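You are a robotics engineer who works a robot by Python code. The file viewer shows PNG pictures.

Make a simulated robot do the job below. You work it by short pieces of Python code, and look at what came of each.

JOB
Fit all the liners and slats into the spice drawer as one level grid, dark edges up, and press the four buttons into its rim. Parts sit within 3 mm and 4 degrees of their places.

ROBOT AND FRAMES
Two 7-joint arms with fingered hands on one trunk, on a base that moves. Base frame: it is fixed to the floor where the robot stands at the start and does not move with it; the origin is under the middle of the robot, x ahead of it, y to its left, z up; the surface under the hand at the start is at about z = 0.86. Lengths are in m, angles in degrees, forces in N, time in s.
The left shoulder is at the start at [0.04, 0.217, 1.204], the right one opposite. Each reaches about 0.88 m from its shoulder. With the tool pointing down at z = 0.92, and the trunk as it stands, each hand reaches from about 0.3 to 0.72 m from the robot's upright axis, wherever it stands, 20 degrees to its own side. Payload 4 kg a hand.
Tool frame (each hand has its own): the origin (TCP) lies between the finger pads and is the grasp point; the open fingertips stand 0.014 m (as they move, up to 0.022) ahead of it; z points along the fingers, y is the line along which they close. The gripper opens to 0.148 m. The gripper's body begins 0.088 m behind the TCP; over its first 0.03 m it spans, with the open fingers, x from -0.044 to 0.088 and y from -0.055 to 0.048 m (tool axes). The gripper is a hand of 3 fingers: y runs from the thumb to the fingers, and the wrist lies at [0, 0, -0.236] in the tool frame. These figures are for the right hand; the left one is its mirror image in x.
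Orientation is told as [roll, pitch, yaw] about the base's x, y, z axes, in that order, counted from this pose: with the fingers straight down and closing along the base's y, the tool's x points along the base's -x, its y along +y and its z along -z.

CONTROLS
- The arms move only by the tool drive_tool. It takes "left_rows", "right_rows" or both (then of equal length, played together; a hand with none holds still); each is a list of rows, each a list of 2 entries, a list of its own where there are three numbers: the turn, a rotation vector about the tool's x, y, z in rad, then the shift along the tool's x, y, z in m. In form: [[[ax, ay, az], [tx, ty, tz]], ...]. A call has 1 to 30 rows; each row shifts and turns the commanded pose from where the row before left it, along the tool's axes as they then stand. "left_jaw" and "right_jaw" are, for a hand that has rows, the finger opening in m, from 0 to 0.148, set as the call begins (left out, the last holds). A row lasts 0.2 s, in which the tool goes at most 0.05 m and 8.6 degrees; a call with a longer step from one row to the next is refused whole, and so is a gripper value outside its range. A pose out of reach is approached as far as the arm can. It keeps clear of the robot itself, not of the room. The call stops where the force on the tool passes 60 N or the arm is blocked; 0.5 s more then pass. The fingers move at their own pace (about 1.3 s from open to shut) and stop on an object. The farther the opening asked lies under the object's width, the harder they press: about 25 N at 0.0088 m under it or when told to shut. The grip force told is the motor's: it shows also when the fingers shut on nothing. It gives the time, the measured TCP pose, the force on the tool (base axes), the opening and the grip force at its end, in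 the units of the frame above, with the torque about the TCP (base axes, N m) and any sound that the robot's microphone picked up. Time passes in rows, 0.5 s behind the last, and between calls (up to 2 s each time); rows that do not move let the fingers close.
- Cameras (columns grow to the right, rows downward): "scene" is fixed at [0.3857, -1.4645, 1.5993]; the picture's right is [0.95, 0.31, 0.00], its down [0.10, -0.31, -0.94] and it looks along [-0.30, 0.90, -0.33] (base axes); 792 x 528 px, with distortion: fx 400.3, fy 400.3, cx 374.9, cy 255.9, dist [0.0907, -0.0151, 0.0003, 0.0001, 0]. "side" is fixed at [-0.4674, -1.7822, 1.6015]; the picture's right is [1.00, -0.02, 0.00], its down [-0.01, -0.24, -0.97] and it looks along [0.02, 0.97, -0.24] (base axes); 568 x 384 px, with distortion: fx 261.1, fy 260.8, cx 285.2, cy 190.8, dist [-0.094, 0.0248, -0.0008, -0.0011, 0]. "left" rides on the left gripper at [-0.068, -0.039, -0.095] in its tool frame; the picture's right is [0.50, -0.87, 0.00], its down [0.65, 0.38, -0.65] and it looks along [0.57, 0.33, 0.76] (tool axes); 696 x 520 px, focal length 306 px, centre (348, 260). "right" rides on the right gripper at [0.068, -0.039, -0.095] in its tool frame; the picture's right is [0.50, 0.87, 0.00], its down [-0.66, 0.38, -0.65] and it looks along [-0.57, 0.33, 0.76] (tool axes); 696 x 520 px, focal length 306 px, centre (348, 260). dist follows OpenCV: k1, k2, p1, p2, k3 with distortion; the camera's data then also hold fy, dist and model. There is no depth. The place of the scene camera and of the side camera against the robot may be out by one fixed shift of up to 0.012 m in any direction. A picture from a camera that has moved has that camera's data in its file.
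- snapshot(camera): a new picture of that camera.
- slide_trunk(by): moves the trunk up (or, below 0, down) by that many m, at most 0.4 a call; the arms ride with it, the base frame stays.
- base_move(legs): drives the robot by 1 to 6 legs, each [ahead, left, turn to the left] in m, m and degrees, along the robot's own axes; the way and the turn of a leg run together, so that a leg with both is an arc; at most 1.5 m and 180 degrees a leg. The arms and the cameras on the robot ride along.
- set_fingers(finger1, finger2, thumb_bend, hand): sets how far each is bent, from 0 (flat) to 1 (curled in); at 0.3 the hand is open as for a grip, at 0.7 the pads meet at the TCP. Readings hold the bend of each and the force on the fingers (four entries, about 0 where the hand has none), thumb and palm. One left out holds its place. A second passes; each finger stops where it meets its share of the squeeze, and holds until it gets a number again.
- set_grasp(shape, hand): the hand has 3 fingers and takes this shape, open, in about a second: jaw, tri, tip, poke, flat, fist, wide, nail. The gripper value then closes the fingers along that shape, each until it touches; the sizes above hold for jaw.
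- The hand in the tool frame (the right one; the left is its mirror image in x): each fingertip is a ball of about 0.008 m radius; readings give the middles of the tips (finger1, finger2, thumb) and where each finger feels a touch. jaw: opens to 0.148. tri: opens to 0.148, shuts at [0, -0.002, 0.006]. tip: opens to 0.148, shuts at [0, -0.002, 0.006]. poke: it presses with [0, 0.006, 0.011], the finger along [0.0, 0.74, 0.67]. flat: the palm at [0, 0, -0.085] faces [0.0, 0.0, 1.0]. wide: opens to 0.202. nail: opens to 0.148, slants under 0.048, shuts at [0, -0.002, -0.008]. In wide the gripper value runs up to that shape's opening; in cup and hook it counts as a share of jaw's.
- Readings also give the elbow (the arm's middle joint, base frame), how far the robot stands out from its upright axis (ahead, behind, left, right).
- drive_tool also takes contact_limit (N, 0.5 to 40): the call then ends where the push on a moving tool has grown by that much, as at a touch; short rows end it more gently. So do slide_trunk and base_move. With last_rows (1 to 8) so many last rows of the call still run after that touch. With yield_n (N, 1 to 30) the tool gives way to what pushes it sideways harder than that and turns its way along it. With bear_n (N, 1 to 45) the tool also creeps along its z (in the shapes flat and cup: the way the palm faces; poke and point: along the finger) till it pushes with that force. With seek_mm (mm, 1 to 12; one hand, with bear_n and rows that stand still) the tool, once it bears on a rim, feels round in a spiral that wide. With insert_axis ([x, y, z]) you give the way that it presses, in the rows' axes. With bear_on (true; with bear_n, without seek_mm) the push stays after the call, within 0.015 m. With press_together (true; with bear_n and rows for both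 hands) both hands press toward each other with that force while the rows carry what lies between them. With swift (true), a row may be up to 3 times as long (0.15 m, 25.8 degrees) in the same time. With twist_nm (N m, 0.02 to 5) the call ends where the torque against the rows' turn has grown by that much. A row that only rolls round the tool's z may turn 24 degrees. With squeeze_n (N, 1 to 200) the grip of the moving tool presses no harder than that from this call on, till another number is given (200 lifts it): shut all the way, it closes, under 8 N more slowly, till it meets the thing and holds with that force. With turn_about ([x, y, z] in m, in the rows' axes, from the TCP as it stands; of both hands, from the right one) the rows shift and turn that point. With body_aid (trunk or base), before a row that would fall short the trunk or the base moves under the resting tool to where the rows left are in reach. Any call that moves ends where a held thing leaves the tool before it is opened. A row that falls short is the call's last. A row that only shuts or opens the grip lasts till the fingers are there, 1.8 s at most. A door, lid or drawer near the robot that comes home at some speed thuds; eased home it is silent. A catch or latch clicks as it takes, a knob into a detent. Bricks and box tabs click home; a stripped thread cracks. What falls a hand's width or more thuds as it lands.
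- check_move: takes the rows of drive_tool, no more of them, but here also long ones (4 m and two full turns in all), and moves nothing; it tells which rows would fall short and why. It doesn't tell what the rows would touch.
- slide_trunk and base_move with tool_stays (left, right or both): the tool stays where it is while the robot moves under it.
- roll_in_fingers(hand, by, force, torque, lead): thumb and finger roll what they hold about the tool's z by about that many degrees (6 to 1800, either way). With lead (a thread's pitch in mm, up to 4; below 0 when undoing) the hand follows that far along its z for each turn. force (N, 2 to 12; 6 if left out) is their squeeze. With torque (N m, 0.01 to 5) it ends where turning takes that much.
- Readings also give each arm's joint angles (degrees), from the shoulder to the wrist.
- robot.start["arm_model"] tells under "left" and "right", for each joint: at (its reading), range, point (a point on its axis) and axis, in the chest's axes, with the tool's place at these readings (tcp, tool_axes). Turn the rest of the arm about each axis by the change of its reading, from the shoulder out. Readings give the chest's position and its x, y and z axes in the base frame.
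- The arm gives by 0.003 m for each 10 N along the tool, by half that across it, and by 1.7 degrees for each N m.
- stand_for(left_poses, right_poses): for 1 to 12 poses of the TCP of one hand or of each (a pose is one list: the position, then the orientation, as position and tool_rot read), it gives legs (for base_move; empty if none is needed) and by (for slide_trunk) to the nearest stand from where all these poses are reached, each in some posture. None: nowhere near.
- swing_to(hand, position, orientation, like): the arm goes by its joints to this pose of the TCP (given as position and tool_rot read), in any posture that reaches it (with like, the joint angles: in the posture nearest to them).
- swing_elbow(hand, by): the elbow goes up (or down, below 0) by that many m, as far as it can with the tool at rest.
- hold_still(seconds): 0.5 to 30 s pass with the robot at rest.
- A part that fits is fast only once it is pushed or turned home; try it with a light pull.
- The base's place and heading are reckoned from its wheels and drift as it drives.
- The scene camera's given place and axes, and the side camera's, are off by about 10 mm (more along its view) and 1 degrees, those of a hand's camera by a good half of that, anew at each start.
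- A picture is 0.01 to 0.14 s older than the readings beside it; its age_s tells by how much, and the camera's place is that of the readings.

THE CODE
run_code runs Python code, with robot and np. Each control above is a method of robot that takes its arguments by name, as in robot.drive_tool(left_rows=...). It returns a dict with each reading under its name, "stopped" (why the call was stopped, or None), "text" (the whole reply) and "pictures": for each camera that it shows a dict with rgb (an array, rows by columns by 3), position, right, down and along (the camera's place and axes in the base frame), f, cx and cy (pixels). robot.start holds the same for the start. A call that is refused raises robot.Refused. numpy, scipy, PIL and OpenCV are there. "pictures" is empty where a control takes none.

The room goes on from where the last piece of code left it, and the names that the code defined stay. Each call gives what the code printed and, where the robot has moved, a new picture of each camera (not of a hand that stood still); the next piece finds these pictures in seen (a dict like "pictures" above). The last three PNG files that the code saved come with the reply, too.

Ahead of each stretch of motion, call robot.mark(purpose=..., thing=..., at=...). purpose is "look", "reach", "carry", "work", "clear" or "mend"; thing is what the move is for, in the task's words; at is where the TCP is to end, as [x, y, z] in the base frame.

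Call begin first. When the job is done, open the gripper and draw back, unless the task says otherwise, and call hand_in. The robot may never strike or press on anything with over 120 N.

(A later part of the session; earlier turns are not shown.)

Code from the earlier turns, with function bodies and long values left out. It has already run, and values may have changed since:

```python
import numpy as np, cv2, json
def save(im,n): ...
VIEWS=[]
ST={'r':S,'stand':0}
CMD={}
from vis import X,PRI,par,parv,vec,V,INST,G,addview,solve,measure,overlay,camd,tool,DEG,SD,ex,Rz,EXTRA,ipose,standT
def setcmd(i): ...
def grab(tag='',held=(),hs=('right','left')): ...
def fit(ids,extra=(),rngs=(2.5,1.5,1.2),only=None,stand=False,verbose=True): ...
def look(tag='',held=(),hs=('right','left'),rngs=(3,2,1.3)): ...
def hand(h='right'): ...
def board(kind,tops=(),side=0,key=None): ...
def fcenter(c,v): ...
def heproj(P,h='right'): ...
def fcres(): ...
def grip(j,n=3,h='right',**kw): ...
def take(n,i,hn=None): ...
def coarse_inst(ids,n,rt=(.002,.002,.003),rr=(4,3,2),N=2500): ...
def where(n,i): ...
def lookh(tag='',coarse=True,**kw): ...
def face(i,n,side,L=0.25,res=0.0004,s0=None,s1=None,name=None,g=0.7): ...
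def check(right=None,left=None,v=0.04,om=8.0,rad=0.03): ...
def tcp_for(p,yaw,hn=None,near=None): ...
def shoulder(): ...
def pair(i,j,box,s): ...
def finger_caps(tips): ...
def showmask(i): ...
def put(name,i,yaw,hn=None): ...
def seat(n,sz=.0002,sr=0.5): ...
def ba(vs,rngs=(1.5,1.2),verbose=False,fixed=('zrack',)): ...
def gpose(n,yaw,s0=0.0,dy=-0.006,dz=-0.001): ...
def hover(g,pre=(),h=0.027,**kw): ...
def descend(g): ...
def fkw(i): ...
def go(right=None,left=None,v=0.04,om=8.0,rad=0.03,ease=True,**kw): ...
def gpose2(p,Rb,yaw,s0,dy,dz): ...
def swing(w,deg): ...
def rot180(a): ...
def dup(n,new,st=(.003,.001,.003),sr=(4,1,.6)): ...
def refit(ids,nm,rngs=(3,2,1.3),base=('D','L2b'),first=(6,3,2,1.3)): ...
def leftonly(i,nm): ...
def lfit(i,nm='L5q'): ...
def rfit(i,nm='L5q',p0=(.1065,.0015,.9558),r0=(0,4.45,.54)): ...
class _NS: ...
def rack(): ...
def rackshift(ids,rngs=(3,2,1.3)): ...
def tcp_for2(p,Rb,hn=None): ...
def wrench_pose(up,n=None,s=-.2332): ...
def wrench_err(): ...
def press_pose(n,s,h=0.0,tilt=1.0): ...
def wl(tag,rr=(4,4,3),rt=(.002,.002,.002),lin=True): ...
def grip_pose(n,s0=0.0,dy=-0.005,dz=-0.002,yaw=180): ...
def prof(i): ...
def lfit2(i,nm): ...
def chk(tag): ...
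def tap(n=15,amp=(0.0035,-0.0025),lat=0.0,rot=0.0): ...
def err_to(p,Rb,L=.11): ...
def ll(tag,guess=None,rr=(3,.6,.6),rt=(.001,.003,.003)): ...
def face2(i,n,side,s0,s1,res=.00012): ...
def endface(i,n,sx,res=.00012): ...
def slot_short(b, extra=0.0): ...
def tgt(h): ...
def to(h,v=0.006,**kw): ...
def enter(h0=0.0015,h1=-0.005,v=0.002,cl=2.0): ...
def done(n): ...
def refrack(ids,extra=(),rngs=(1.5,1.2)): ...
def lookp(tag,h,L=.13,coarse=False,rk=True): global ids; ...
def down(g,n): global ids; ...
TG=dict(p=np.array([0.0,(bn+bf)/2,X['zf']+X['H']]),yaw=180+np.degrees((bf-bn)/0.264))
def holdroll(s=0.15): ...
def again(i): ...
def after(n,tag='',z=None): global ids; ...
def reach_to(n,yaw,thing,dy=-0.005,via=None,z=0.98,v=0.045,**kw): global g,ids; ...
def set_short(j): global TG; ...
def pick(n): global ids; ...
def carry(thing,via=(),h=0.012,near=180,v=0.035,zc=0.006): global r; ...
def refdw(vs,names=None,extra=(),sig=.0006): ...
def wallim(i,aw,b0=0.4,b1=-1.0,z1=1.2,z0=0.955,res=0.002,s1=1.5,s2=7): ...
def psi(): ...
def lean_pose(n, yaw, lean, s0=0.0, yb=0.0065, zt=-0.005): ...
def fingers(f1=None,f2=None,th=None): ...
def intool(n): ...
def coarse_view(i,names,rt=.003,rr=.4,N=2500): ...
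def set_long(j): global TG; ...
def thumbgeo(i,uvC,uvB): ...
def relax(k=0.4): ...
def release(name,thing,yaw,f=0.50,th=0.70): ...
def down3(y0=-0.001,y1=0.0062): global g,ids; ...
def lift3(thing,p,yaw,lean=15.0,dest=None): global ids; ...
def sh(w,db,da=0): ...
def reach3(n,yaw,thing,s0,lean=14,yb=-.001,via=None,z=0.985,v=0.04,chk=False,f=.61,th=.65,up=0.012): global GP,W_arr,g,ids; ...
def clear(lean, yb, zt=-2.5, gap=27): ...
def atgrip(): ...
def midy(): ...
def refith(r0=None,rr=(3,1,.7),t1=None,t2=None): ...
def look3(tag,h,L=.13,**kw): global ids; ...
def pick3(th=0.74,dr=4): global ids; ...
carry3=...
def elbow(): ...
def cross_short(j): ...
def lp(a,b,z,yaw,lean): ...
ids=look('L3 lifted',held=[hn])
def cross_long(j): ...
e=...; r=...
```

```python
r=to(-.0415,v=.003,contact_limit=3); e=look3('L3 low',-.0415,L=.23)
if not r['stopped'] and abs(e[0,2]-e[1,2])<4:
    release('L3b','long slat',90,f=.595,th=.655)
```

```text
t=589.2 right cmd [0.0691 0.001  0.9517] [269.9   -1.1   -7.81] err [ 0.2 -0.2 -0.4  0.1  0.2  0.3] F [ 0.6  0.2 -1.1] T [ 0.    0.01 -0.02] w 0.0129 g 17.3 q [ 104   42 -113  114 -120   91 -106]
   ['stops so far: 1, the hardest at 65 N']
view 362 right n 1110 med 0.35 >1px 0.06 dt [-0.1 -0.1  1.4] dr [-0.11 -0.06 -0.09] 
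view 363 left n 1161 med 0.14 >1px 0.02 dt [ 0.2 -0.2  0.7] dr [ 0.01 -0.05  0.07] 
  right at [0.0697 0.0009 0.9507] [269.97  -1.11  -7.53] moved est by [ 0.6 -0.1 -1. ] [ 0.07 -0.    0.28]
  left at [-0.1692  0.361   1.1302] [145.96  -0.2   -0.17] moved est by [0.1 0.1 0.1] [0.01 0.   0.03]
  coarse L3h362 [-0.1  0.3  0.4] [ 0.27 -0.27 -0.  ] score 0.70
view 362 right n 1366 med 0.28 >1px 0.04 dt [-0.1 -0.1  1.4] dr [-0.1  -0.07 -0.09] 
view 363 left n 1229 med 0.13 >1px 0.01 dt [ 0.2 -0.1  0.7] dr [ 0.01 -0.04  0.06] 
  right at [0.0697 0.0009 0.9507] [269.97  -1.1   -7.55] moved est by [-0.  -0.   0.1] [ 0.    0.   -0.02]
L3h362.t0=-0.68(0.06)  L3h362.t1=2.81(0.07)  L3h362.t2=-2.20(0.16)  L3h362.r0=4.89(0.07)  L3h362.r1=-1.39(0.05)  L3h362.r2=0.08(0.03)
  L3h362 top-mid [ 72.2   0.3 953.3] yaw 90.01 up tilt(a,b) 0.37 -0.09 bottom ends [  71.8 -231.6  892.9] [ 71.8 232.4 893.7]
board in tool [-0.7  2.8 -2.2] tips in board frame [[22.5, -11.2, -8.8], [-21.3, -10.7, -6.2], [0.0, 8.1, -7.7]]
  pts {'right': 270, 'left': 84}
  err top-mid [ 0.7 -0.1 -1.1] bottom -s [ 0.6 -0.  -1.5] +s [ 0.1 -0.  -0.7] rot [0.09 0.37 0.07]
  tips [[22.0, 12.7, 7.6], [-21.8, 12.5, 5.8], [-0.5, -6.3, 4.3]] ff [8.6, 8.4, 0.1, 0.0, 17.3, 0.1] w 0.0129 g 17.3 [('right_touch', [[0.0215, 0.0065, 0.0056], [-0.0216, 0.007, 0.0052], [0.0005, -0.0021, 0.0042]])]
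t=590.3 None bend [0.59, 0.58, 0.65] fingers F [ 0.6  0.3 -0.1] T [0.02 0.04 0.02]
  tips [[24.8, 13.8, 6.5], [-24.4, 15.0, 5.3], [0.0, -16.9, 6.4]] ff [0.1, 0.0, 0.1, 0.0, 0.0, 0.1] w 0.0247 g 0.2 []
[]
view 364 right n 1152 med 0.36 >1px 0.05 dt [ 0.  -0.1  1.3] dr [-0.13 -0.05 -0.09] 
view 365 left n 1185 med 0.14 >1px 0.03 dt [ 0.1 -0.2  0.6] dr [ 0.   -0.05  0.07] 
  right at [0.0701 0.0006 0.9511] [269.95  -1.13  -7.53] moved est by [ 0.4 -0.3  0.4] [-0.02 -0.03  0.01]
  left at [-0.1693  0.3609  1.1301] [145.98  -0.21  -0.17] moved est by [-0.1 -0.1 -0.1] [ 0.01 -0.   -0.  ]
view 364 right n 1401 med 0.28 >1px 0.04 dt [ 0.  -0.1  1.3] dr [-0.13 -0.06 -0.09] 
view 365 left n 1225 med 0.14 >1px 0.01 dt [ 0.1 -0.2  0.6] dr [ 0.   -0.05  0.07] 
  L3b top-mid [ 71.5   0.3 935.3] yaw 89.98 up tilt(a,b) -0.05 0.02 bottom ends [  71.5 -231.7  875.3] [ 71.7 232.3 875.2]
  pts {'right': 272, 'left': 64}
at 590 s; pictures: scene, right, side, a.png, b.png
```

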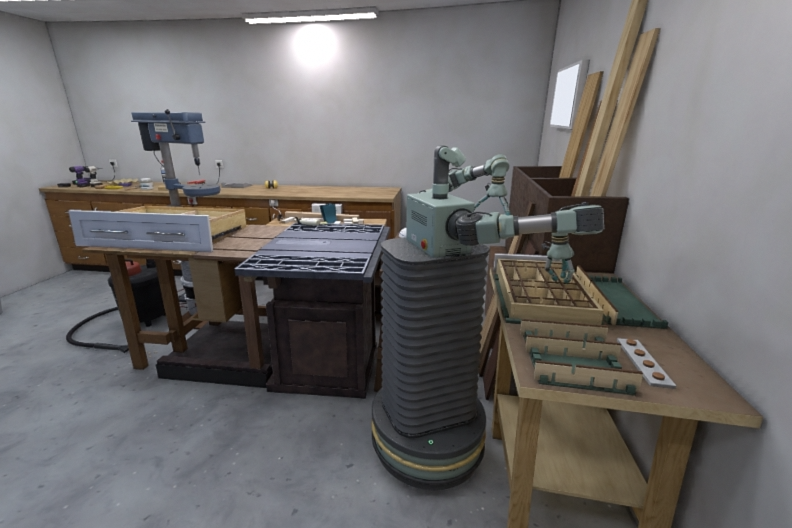

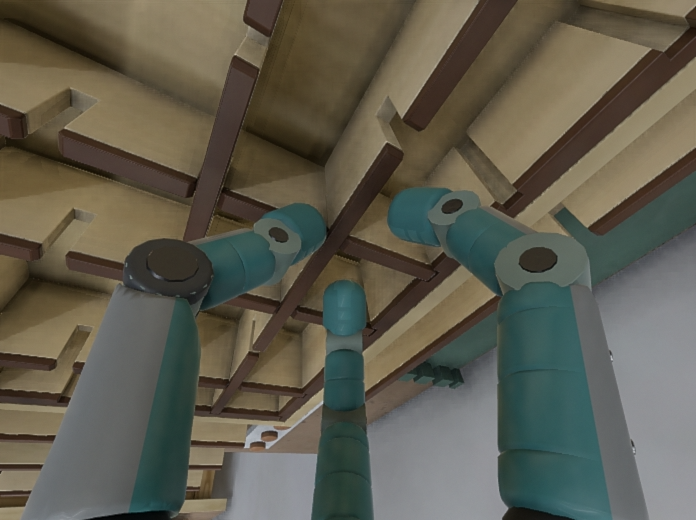

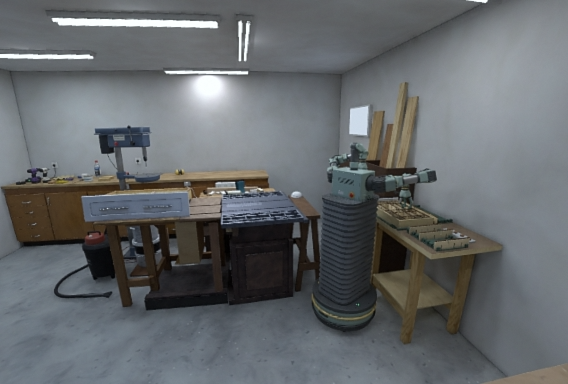

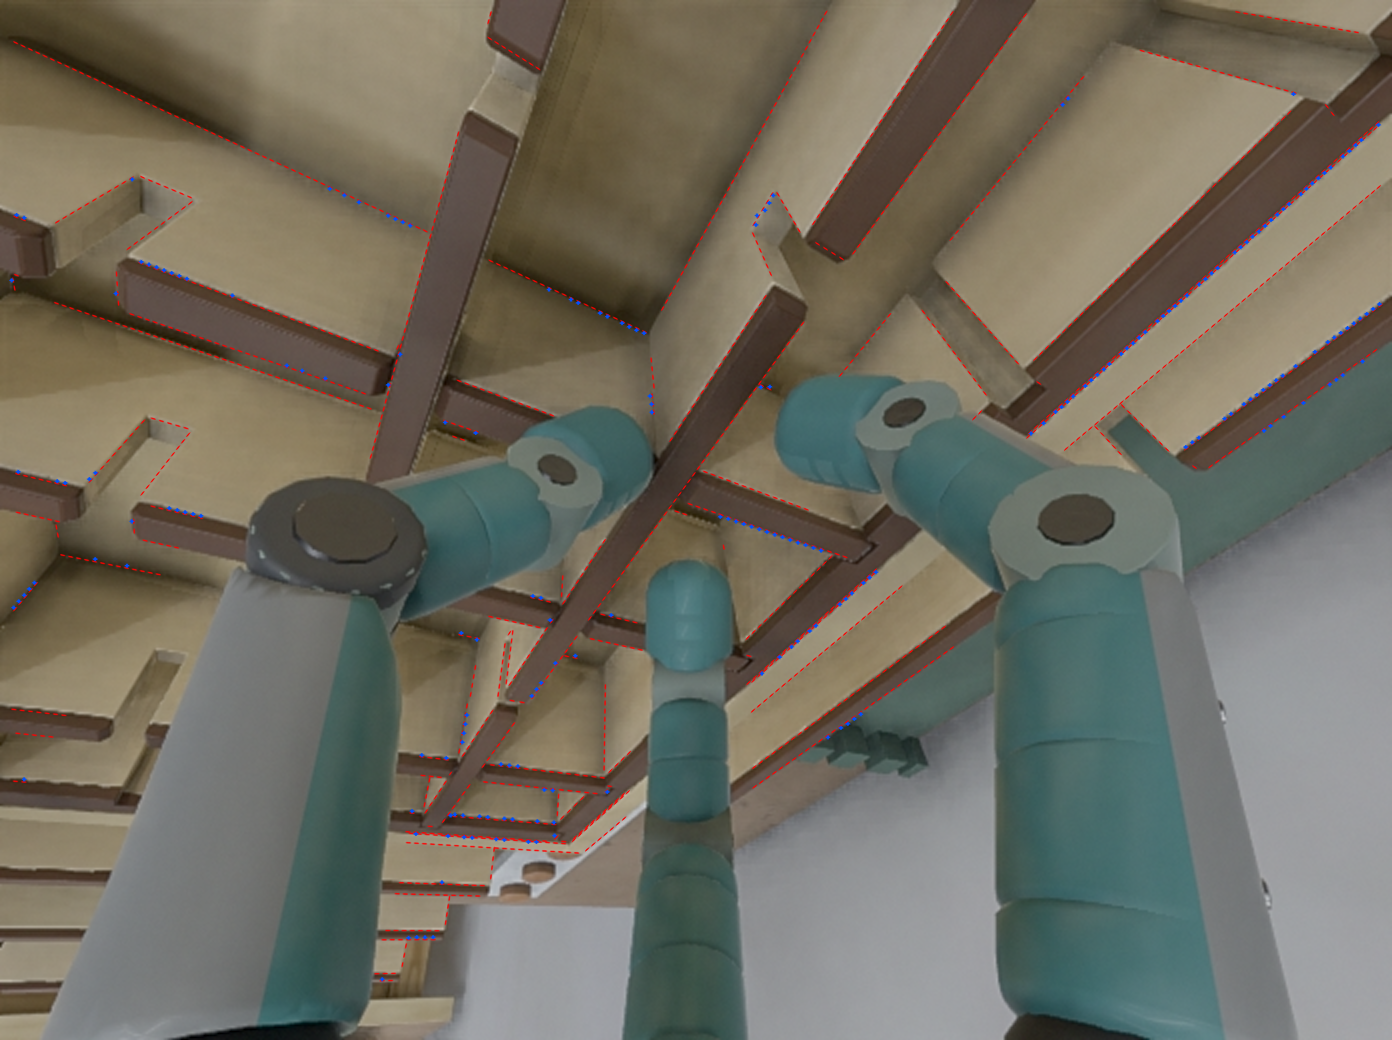

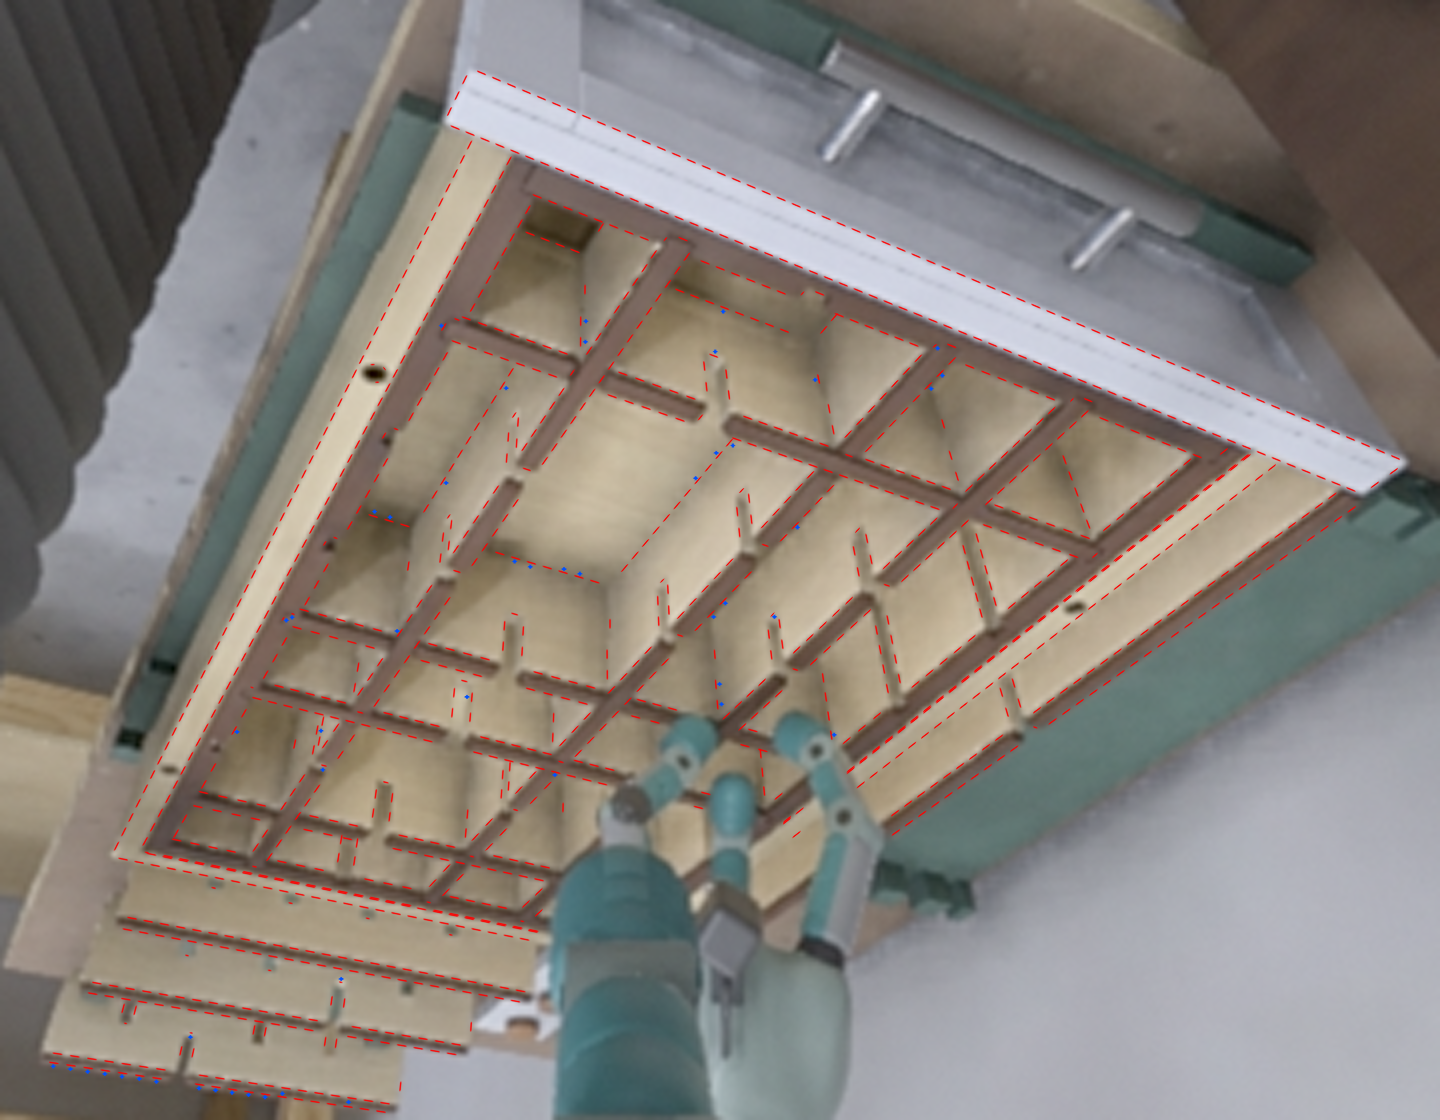

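```python
done('L3b')
ok=reach3('r1',180,'short slat',-.007,lean=4,z=.98,v=.045,f=.61,th=.65)
if ok: save(overlay(ids[0]),'a.png')
```

```text
view 364 right n 1402 med 0.27 >1px 0.04 dt [-0.  -0.1  1.3] dr [-0.13 -0.07 -0.09] 
view 365 left n 1226 med 0.14 >1px 0.01 dt [ 0.1 -0.2  0.7] dr [ 0.01 -0.05  0.07] 
  L3b top-mid [ 71.5   0.4 935.4] yaw 89.99 up tilt(a,b) -0.09 -0.00 bottom ends [  71.5 -231.6  875.4] [ 71.6 232.4 875.4]
every row is in reach
t=594.7 right cmd [ 0.0079 -0.6085  0.9536] [180.  -4.   0.] err [-4.2 -1.  -2.9  0.1 -0.1 -0.1] F [-0.3 -0.6  0. ] T [ 0.02 -0.   -0.04] w 0.025 g 0.0 q [ 102  119  -95   91 -140  118 -129]
   ['stops so far: 1, the hardest at 65 N']
t=595.6 None bend [0.61, 0.61, 0.65] fingers F [ 0.7  0.3 -0.3] T [ 0.02 -0.03  0.01]
  tips [[21.1, 11.8, 6.6], [-20.6, 12.1, 6.5], [0.0, -16.9, 6.4]] ff [0.0, 0.0, 0.0, 0.1, 0.1, 0.0] w 0.0221 g 0.0 []
view 366 right n 252 med 0.18 >1px 0.02 dt [-1.2  0.3 -0.2] dr [-0.12 -0.01  0.08] 
view 367 left n 1350 med 0.14 >1px 0.02 dt [ 0.4  1.1 -0.1] dr [0.06 0.05 0.05] 
  right at [ 0.0017 -0.6104  0.9518] [180.16  -4.2   -0.16] moved est by [-2.  -0.9  1.1] [ 0.11 -0.09 -0.07]
  left at [-0.1689  0.3597  1.1303] [145.98  -0.16  -0.16] moved est by [ 0.4 -1.2  0.2] [0.01 0.05 0.01]
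view 366 right n 270 med 0.08 >1px 0.00 dt [-1.1  0.3  0.7] dr [-0.    0.01 -0.  ] 
view 367 left n 1332 med 0.14 >1px 0.01 dt [0.5 1.1 0. ] dr [0.07 0.06 0.04] 
  right at [ 0.0017 -0.6103  0.9527] [180.08  -4.09  -0.13] moved est by [0.  0.1 0.9] [-0.08  0.11  0.03]
  r1 top-mid [   0.6 -607.7  929. ] yaw 179.98 up tilt(a,b) -0.00 -0.17 bottom ends [-131.4 -607.4  869. ] [ 132.6 -607.5  869. ]
board in tool [-1.1 -4.4 23.4] tips in board frame [[-22.2, 14.8, 18.0], [19.5, 15.2, 18.1], [-1.1, -13.8, 16.1]]
at 596 s; pictures: scene, right, side, a.png
```

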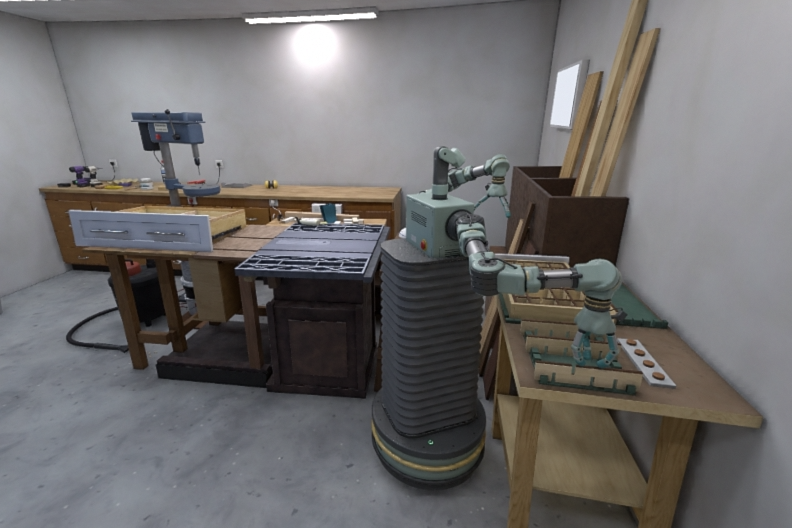

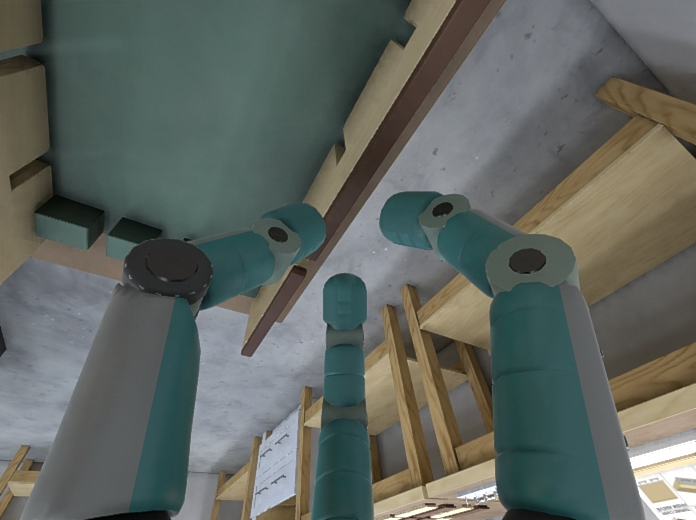

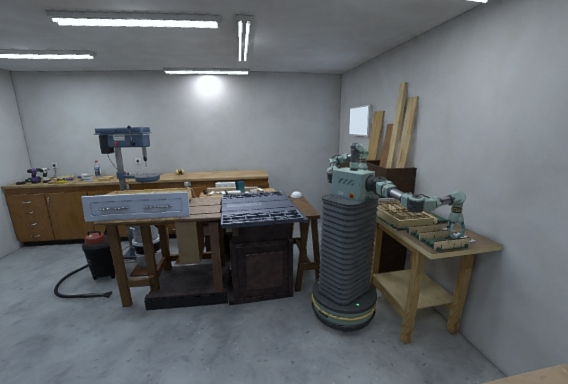

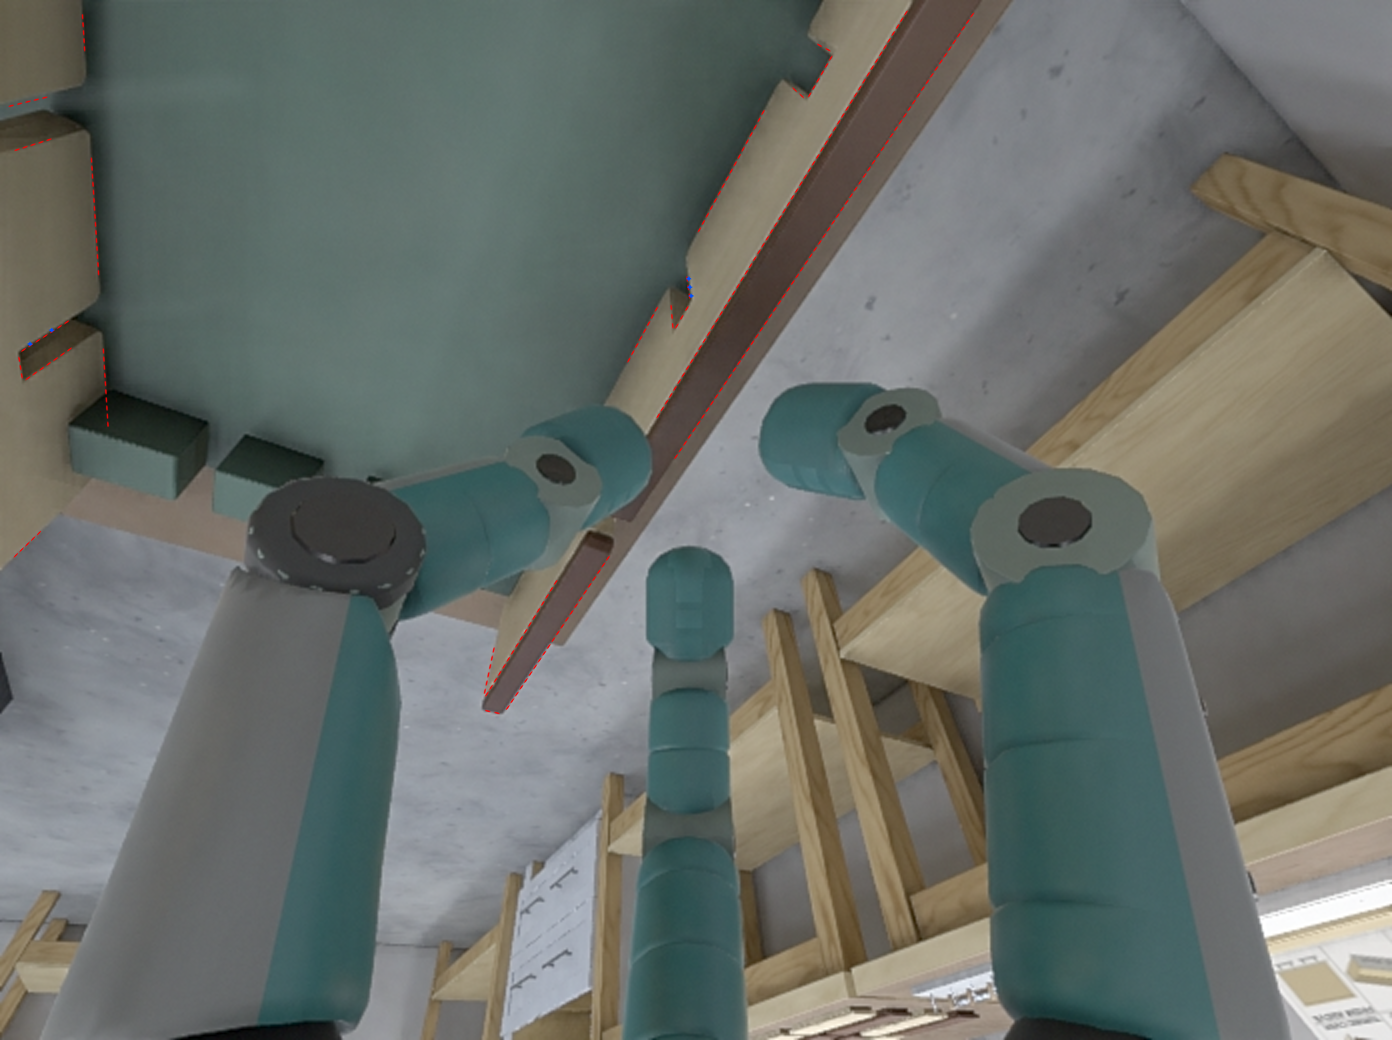

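```python
def downpick(th=.745,y0=-.0015,y1=.001):
    down3(y0=y0,y1=y1); n=GP['n']
    t=np.array(ST['r']['right_fingertips']); p,R=tool(ids[0]); q,Q=ipose(n,ids[0]); tb=[Q.T@(p+R@x-q) for x in t]
    if all(-.011<x[2]<-.0055 for x in tb) and abs(tb[2][0]-GP['s0'])<.0035:
        pick3(th); return True
    print('NOT GRIPPED'); return False
ok=downpick(.745)
save(overlay(ids[0]),'a.png')
```

```text
t=597.6 right cmd [ 0.0076 -0.6068  0.9264] [180.  -4.   0.] err [ 1.1  1.   1.9  0.1 -0.1 -0.1] F [0.4 1.1 0.1] T [-0.02 -0.02  0.01] w 0.0221 g 0.1 q [ 108  119 -102   91 -141  115 -126]
   ['stops so far: 1, the hardest at 65 N']
view 368 right n 36 med 0.09 >1px 0.00 dt [-0.4  0.1  0.4] dr [ 0.01 -0.03  0.07] 
view 369 left n 1309 med 0.15 >1px 0.02 dt [ 0.4  1.2 -0. ] dr [0.06 0.05 0.04] 
  right at [ 0.0094 -0.605   0.9287] [180.08  -4.18  -0.06] moved est by [1.8 1.8 2.3] [ 0.08 -0.18 -0.06]
  left at [-0.169   0.3597  1.1302] [145.97  -0.15  -0.16] moved est by [-0.1  0.  -0.1] [-0.02  0.01  0.  ]
  coarse r1 [-1.4 -1.8 -0.6] [2.04 0.02 0.02] score 0.85
view 368 right n 328 med 0.09 >1px 0.00 dt [-1.2  0.   0.5] dr [-0.   -0.05  0.05] 
view 369 left n 1349 med 0.15 >1px 0.03 dt [ 0.3  1.1 -0. ] dr [0.06 0.04 0.06] 
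  right at [ 0.0086 -0.6051  0.9289] [180.06  -4.19  -0.08] moved est by [-0.9 -0.1  0.2] [-0.02 -0.01 -0.02]
  r1 top-mid [   1.9 -605.8  928.9] yaw 179.95 up tilt(a,b) 0.01 1.83 bottom ends [-130.1 -607.6  869. ] [ 133.9 -607.8  868.9]
board in tool [-6.7  0.7  0. ] tips in board frame [[-27.9, 11.3, -6.1], [13.8, 11.7, -6.0], [-6.7, -17.3, -7.1]]
  tips [[21.1, 11.8, 6.6], [-20.6, 12.1, 6.5], [0.0, -16.9, 6.4]] ff [0.0, 0.0, 0.0, 0.1, 0.1, 0.0] w 0.0221 g 0.1 []
t=598.7 None bend [0.6, 0.6, 0.72] fingers F [-0.6  0.6  0.3] T [-0.03 -0.01 -0.02]
  tips [[21.5, 14.8, 6.2], [-21.8, 16.2, 6.6], [-0.1, -3.3, 2.5]] ff [8.8, 9.0, 0.1, 0.0, 17.4, 0.1] w 0.0132 g 17.2 [('right_touch', [[0.021, 0.0101, 0.0041], [-0.0218, 0.01, 0.005], [0.0002, 0.002, 0.0041]])]
view 370 right n 36 med 0.08 >1px 0.00 dt [-0.4  0.1  0.4] dr [ 0.01 -0.04  0.07] 
view 371 left n 1299 med 0.14 >1px 0.02 dt [ 0.4  1.2 -0.1] dr [0.06 0.06 0.04] 
  right at [ 0.0095 -0.605   0.9287] [180.09  -4.19  -0.12] moved est by [ 0.9  0.1 -0.2] [ 0.03 -0.   -0.04]
  left at [-0.1688  0.3597  1.1304] [145.97  -0.15  -0.15] moved est by [ 0.2 -0.   0.2] [ 0.01 -0.    0.  ]
roll guess -5.653839736853636
  coarse s5h370 [-0.2  0.8  0.1] [-1.17 -0.39 -0.09] score 0.86
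view 370 right n 313 med 0.16 >1px 0.02 dt [-1.4  0.3  0.2] dr [-0.   -0.05  0.05] 
view 371 left n 1327 med 0.14 >1px 0.01 dt [ 0.4  1.1 -0.1] dr [0.06 0.05 0.06] 
  right at [ 0.0084 -0.6049  0.9285] [180.07  -4.2   -0.13] moved est by [-1.1  0.1 -0.2] [-0.02 -0.01 -0.01]
s5h370.t0=-6.39(0.06)  s5h370.t1=6.67(0.06)  s5h370.t2=-0.66(0.11)  s5h370.r0=-6.70(0.06)  s5h370.r1=-0.32(0.07)  s5h370.r2=0.01(0.04)
  s5h370 top-mid [   2.  -611.5  929.7] yaw 179.98 up tilt(a,b) 0.27 -4.85 bottom ends [-130.3 -606.4  870.5] [ 133.7 -606.5  869.2]
board in tool [-6.4  6.7 -0.7] tips in board frame [[-27.9, 9.0, -5.3], [15.4, 10.6, -5.8], [-6.3, -9.4, -4.6]]
  pts {'right': 277, 'left': 42}
at 599 s; pictures: scene, right, side, a.png
```

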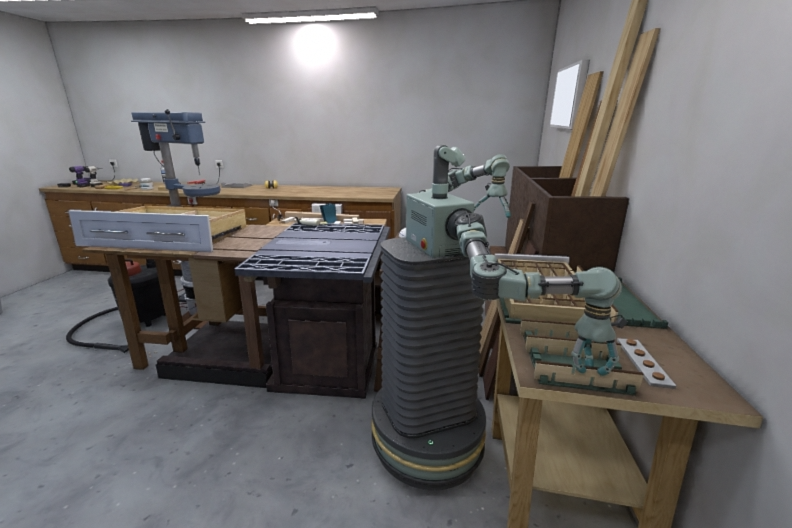

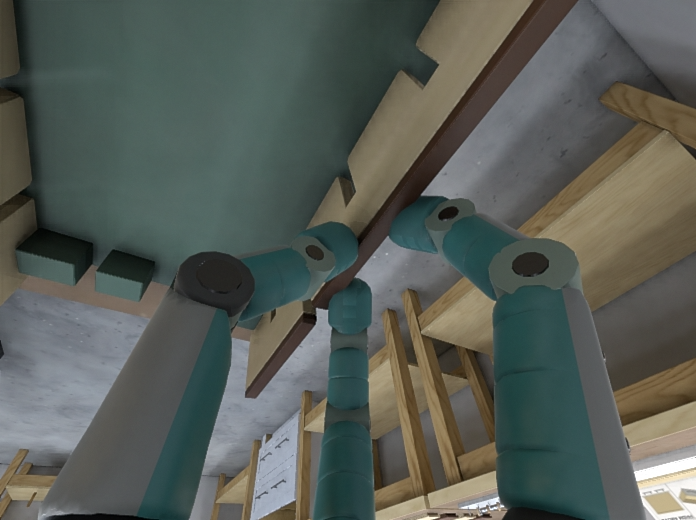

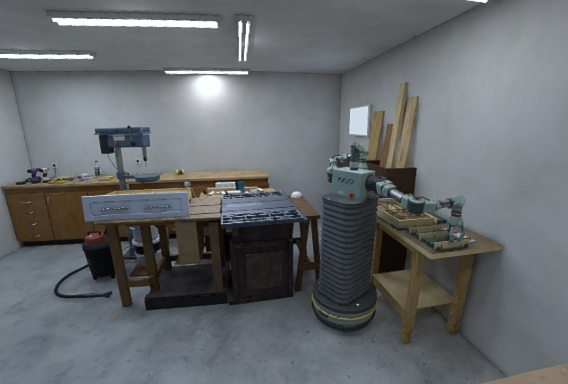

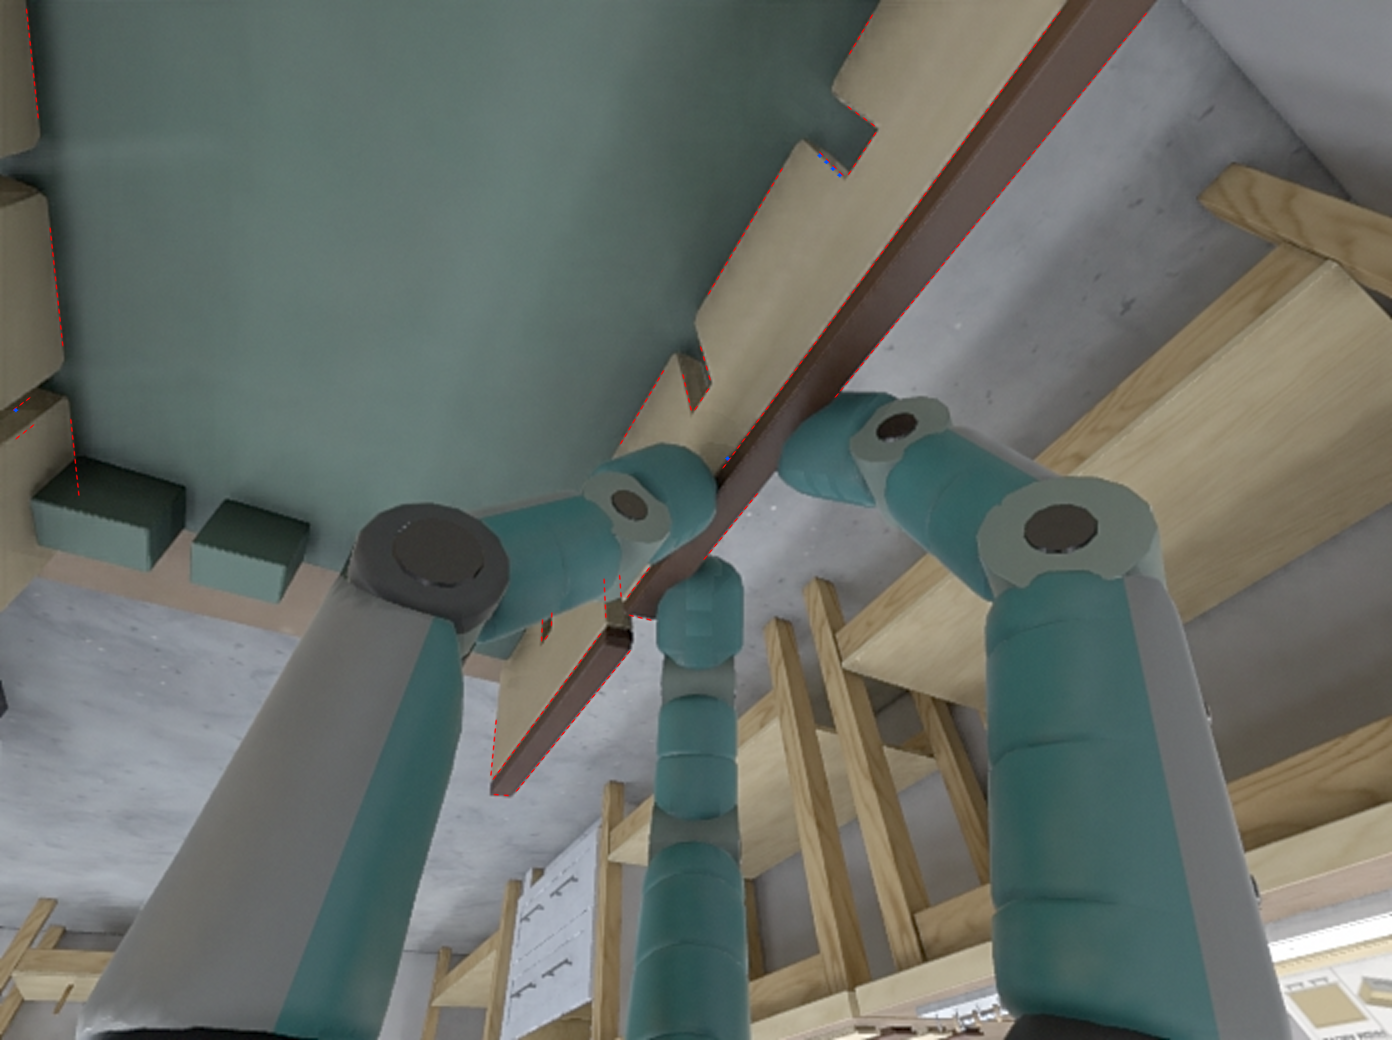

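```python
set_short(5)
dest=tcp_for(tgt(-.04),TG['yaw'],near=180); print(dest)
ok=lift3('short slat',[.0006,-.6073,.929],180,lean=9.0,dest=dest[:3])
hn=again(len(VIEWS)); ids=look('r1 lifted',held=[hn]); refith(rr=(3,1,.7)); ST['ids']=ids
save(overlay(ids[0]),'a.png')
```

```text
target {'p': array([-0.0002,  0.1126,  0.9355]), 'yaw': np.float64(180.01184924420656)} 0.11255928160764907 0.11261470623882336
[  0.0062   0.1191   0.9543 180.1088  -9.0597  -0.4099]
t=600.9 right cmd [ 0.0084 -0.6008  0.9565] [180.1   -9.12  -0.41] err [ 1.5  0.3  1.  -0.1  0.3  0.2] F [-0.1  0.6 -1.4] T [ 0.03 -0.02  0.03] w 0.0134 g 18.2 q [ 100  118  -95   96 -142  117 -122]
   ['stops so far: 1, the hardest at 65 N']
  tips [[21.7, 14.2, 5.9], [-22.3, 15.5, 6.5], [-0.3, -4.0, 3.3]] ff [9.4, 9.3, 0.1, 0.1, 18.4, 0.0] w 0.0134 g 18.2 [('right_touch', [[0.0222, 0.0099, 0.0058], [-0.022, 0.0092, 0.0054], [-0.0002, 0.0013, 0.0041]])]
view 372 right n 62 med 0.17 >1px 0.02 dt [-0.7 -0.7  0.9] dr [0.03 0.01 0.05] 
view 373 left n 1301 med 0.14 >1px 0.02 dt [ 0.5  1.1 -0.1] dr [0.06 0.05 0.04] 
  right at [ 0.0084 -0.6017  0.9584] [180.14  -8.69  -0.16] moved est by [ 0.1 -0.9  1.9] [0.04 0.43 0.25]
  left at [-0.1689  0.3597  1.1304] [145.99  -0.15  -0.16] moved est by [-0.1  0.  -0. ] [ 0.01  0.   -0.  ]
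  coarse s5h372 [-0.2  0.2 -0.1] [-0.15  0.18 -0.03] score 0.86
view 372 right n 331 med 0.17 >1px 0.01 dt [-1.7 -0.3  0.1] dr [ 0.03 -0.    0.04] 
view 373 left n 1343 med 0.14 >1px 0.01 dt [ 0.5  1.1 -0.1] dr [0.06 0.05 0.05] 
  right at [ 0.0075 -0.6012  0.9575] [180.12  -8.69  -0.17] moved est by [-1.   0.4 -0.9] [-0.01  0.   -0.01]
s5h372.t0=-6.15(0.06)  s5h372.t1=5.43(0.05)  s5h372.t2=-0.70(0.11)  s5h372.r0=-6.81(0.06)  s5h372.r1=0.14(0.07)  s5h372.r2=0.09(0.04)
  s5h372 top-mid [   1.3 -606.5  959. ] yaw -179.89 up tilt(a,b) -0.21 -0.48 bottom ends [-130.5 -606.3  898.5] [ 133.5 -605.8  899.5]
board in tool [-6.2  5.4 -0.7] tips in board frame [[-27.9, 9.7, -5.1], [16.1, 11.1, -5.5], [-5.8, -8.7, -5.5]]
  pts {'right': 273, 'left': 54}
at 601 s; pictures: scene, right, side, a.png
```

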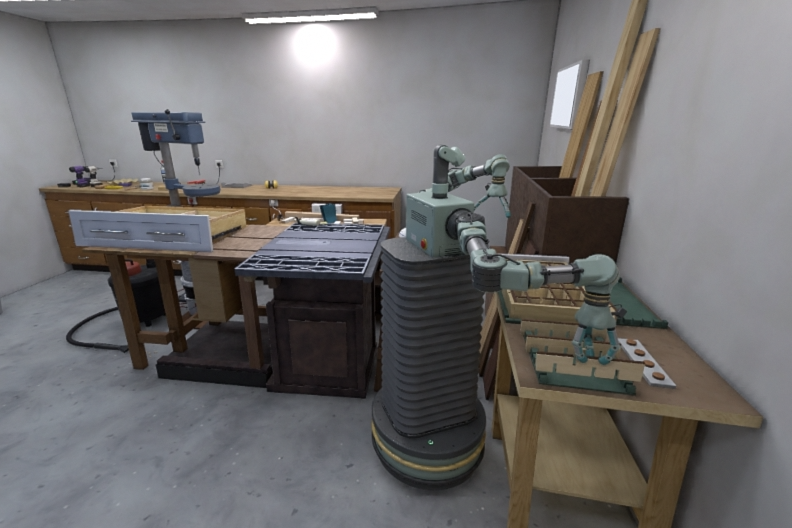

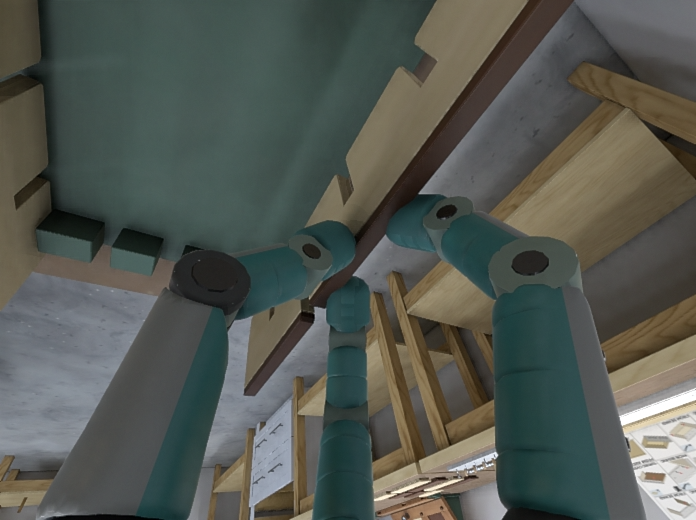

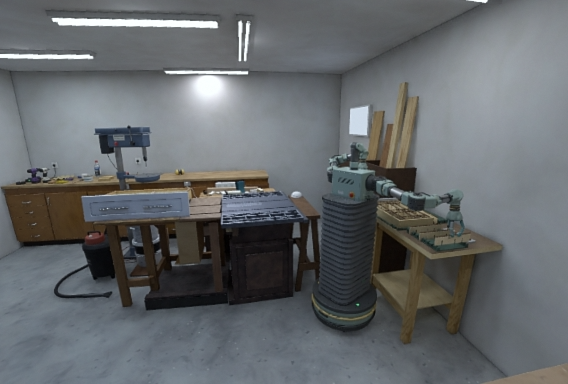

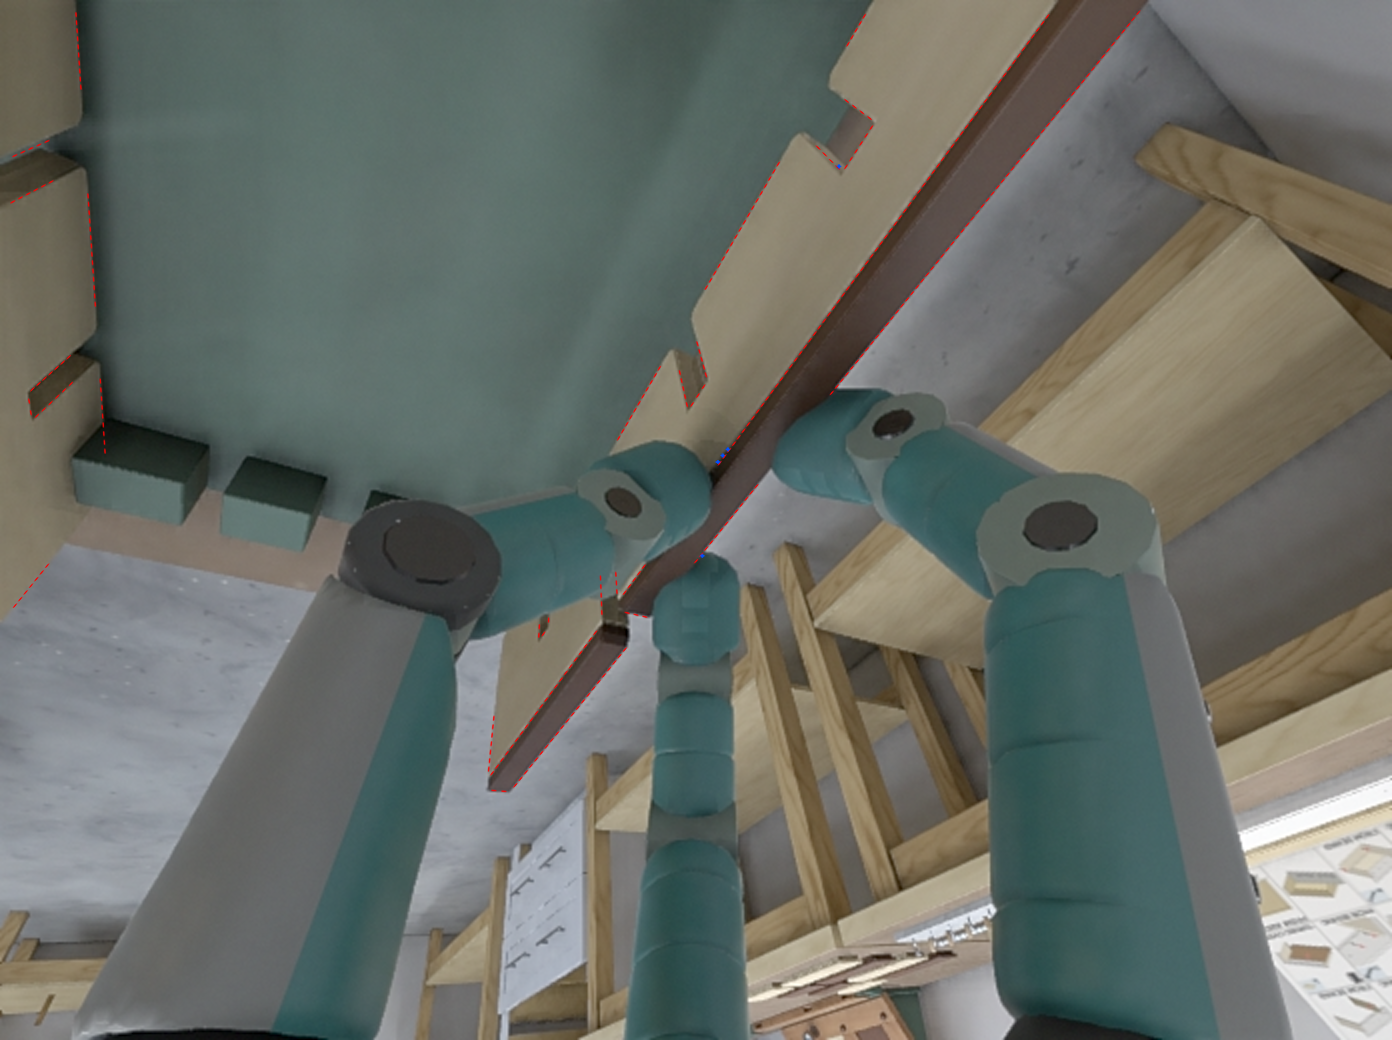

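```python
w=tcp_for(tgt(.012),TG['yaw'],near=180); u=CMD['right'].copy(); u[2]=w[2]+.008; u[1]+=.03
r=check(right=[u,w,tcp_for(tgt(-.042),TG['yaw'],near=180)])
if 'every row is in reach' in r['text']:
    carry3('r1 over place',near=180,drift=(0,.03),zc=.009,v=.04)
    save(overlay(ids[0]),'a.png'); save(overlay(ids[1],(200,180,560,460),4),'b.png')
```

```text
every row is in reach
t=606.4 right cmd [0.0059 0.1178 1.0064] [180.04  -9.17   0.05] err [ 2.3  2.7 -6.4  0.  -0.4 -0.2] F [-0.2 -0.2 -0.6] T [ 0.03 -0.    0.  ] w 0.013 g 18.6 q [  90   20  -86   95 -134  130  -32]
   ['stops so far: 1, the hardest at 65 N']
view 374 right n 1490 med 0.35 >1px 0.10 dt [-0.7 -0.1  0.7] dr [-0.1   0.09 -0.04] 
view 375 left n 1027 med 0.16 >1px 0.02 dt [1.4 0.4 0.8] dr [ 0.08 -0.08 -0.08] 
  right at [0.0087 0.1203 1.0008] [180.05  -9.67   0.07] moved est by [ 0.5 -0.3  0.8] [ 0.01 -0.06  0.17]
  left at [-0.1698  0.3616  1.1302] [145.99  -0.24  -0.18] moved est by [-0.8  1.9 -0.2] [ 0.   -0.09 -0.02]
  coarse s5h374 [ 0.  -0.5  0.5] [0.   0.06 0.04] score 0.72
view 374 right n 1711 med 0.28 >1px 0.04 dt [-0.7 -0.2  0.7] dr [-0.08  0.09 -0.04] 
view 375 left n 1104 med 0.16 >1px 0.00 dt [1.5 0.4 0.8] dr [ 0.08 -0.08 -0.08] 
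  right at [0.0087 0.1202 1.0009] [180.05  -9.65   0.07] moved est by [-0.  -0.   0.1] [-0.01  0.02 -0.  ]
s5h374.t0=-5.85(0.05)  s5h374.t1=5.19(0.05)  s5h374.t2=-1.36(0.11)  s5h374.r0=-6.71(0.07)  s5h374.r1=0.23(0.06)  s5h374.r2=0.12(0.03)
  s5h374 top-mid [   2.9  115.3 1003.1] yaw -179.94 up tilt(a,b) -0.07 0.58 bottom ends [-129.1  114.6  942.9] [134.9 114.8 943.2]
board in tool [-5.8  5.2 -1.4] tips in board frame [[-27.5, 10.0, -5.8], [16.5, 11.4, -6.1], [-6.0, -7.9, -5.9]]
  pts {'right': 272, 'left': 96}
  err top-mid [ 3.1  2.7 -4.9] bottom -s [ 3.1  2.2 -4.7] +s [ 3.1  2.  -5. ] rot [-0.58 -0.07  0.05]
  tips [[21.7, 14.2, 5.9], [-22.3, 15.5, 6.5], [0.2, -3.5, 3.2]] ff [9.3, 9.2, 0.0, 0.0, 18.5, 0.1] w 0.013 g 18.6 [('right_touch', [[0.0224, 0.0095, 0.0046], [-0.0218, 0.0093, 0.0056], [0.0, 0.0009, 0.0038]])]
at 606 s; pictures: scene, right, side, a.png, b.png
```

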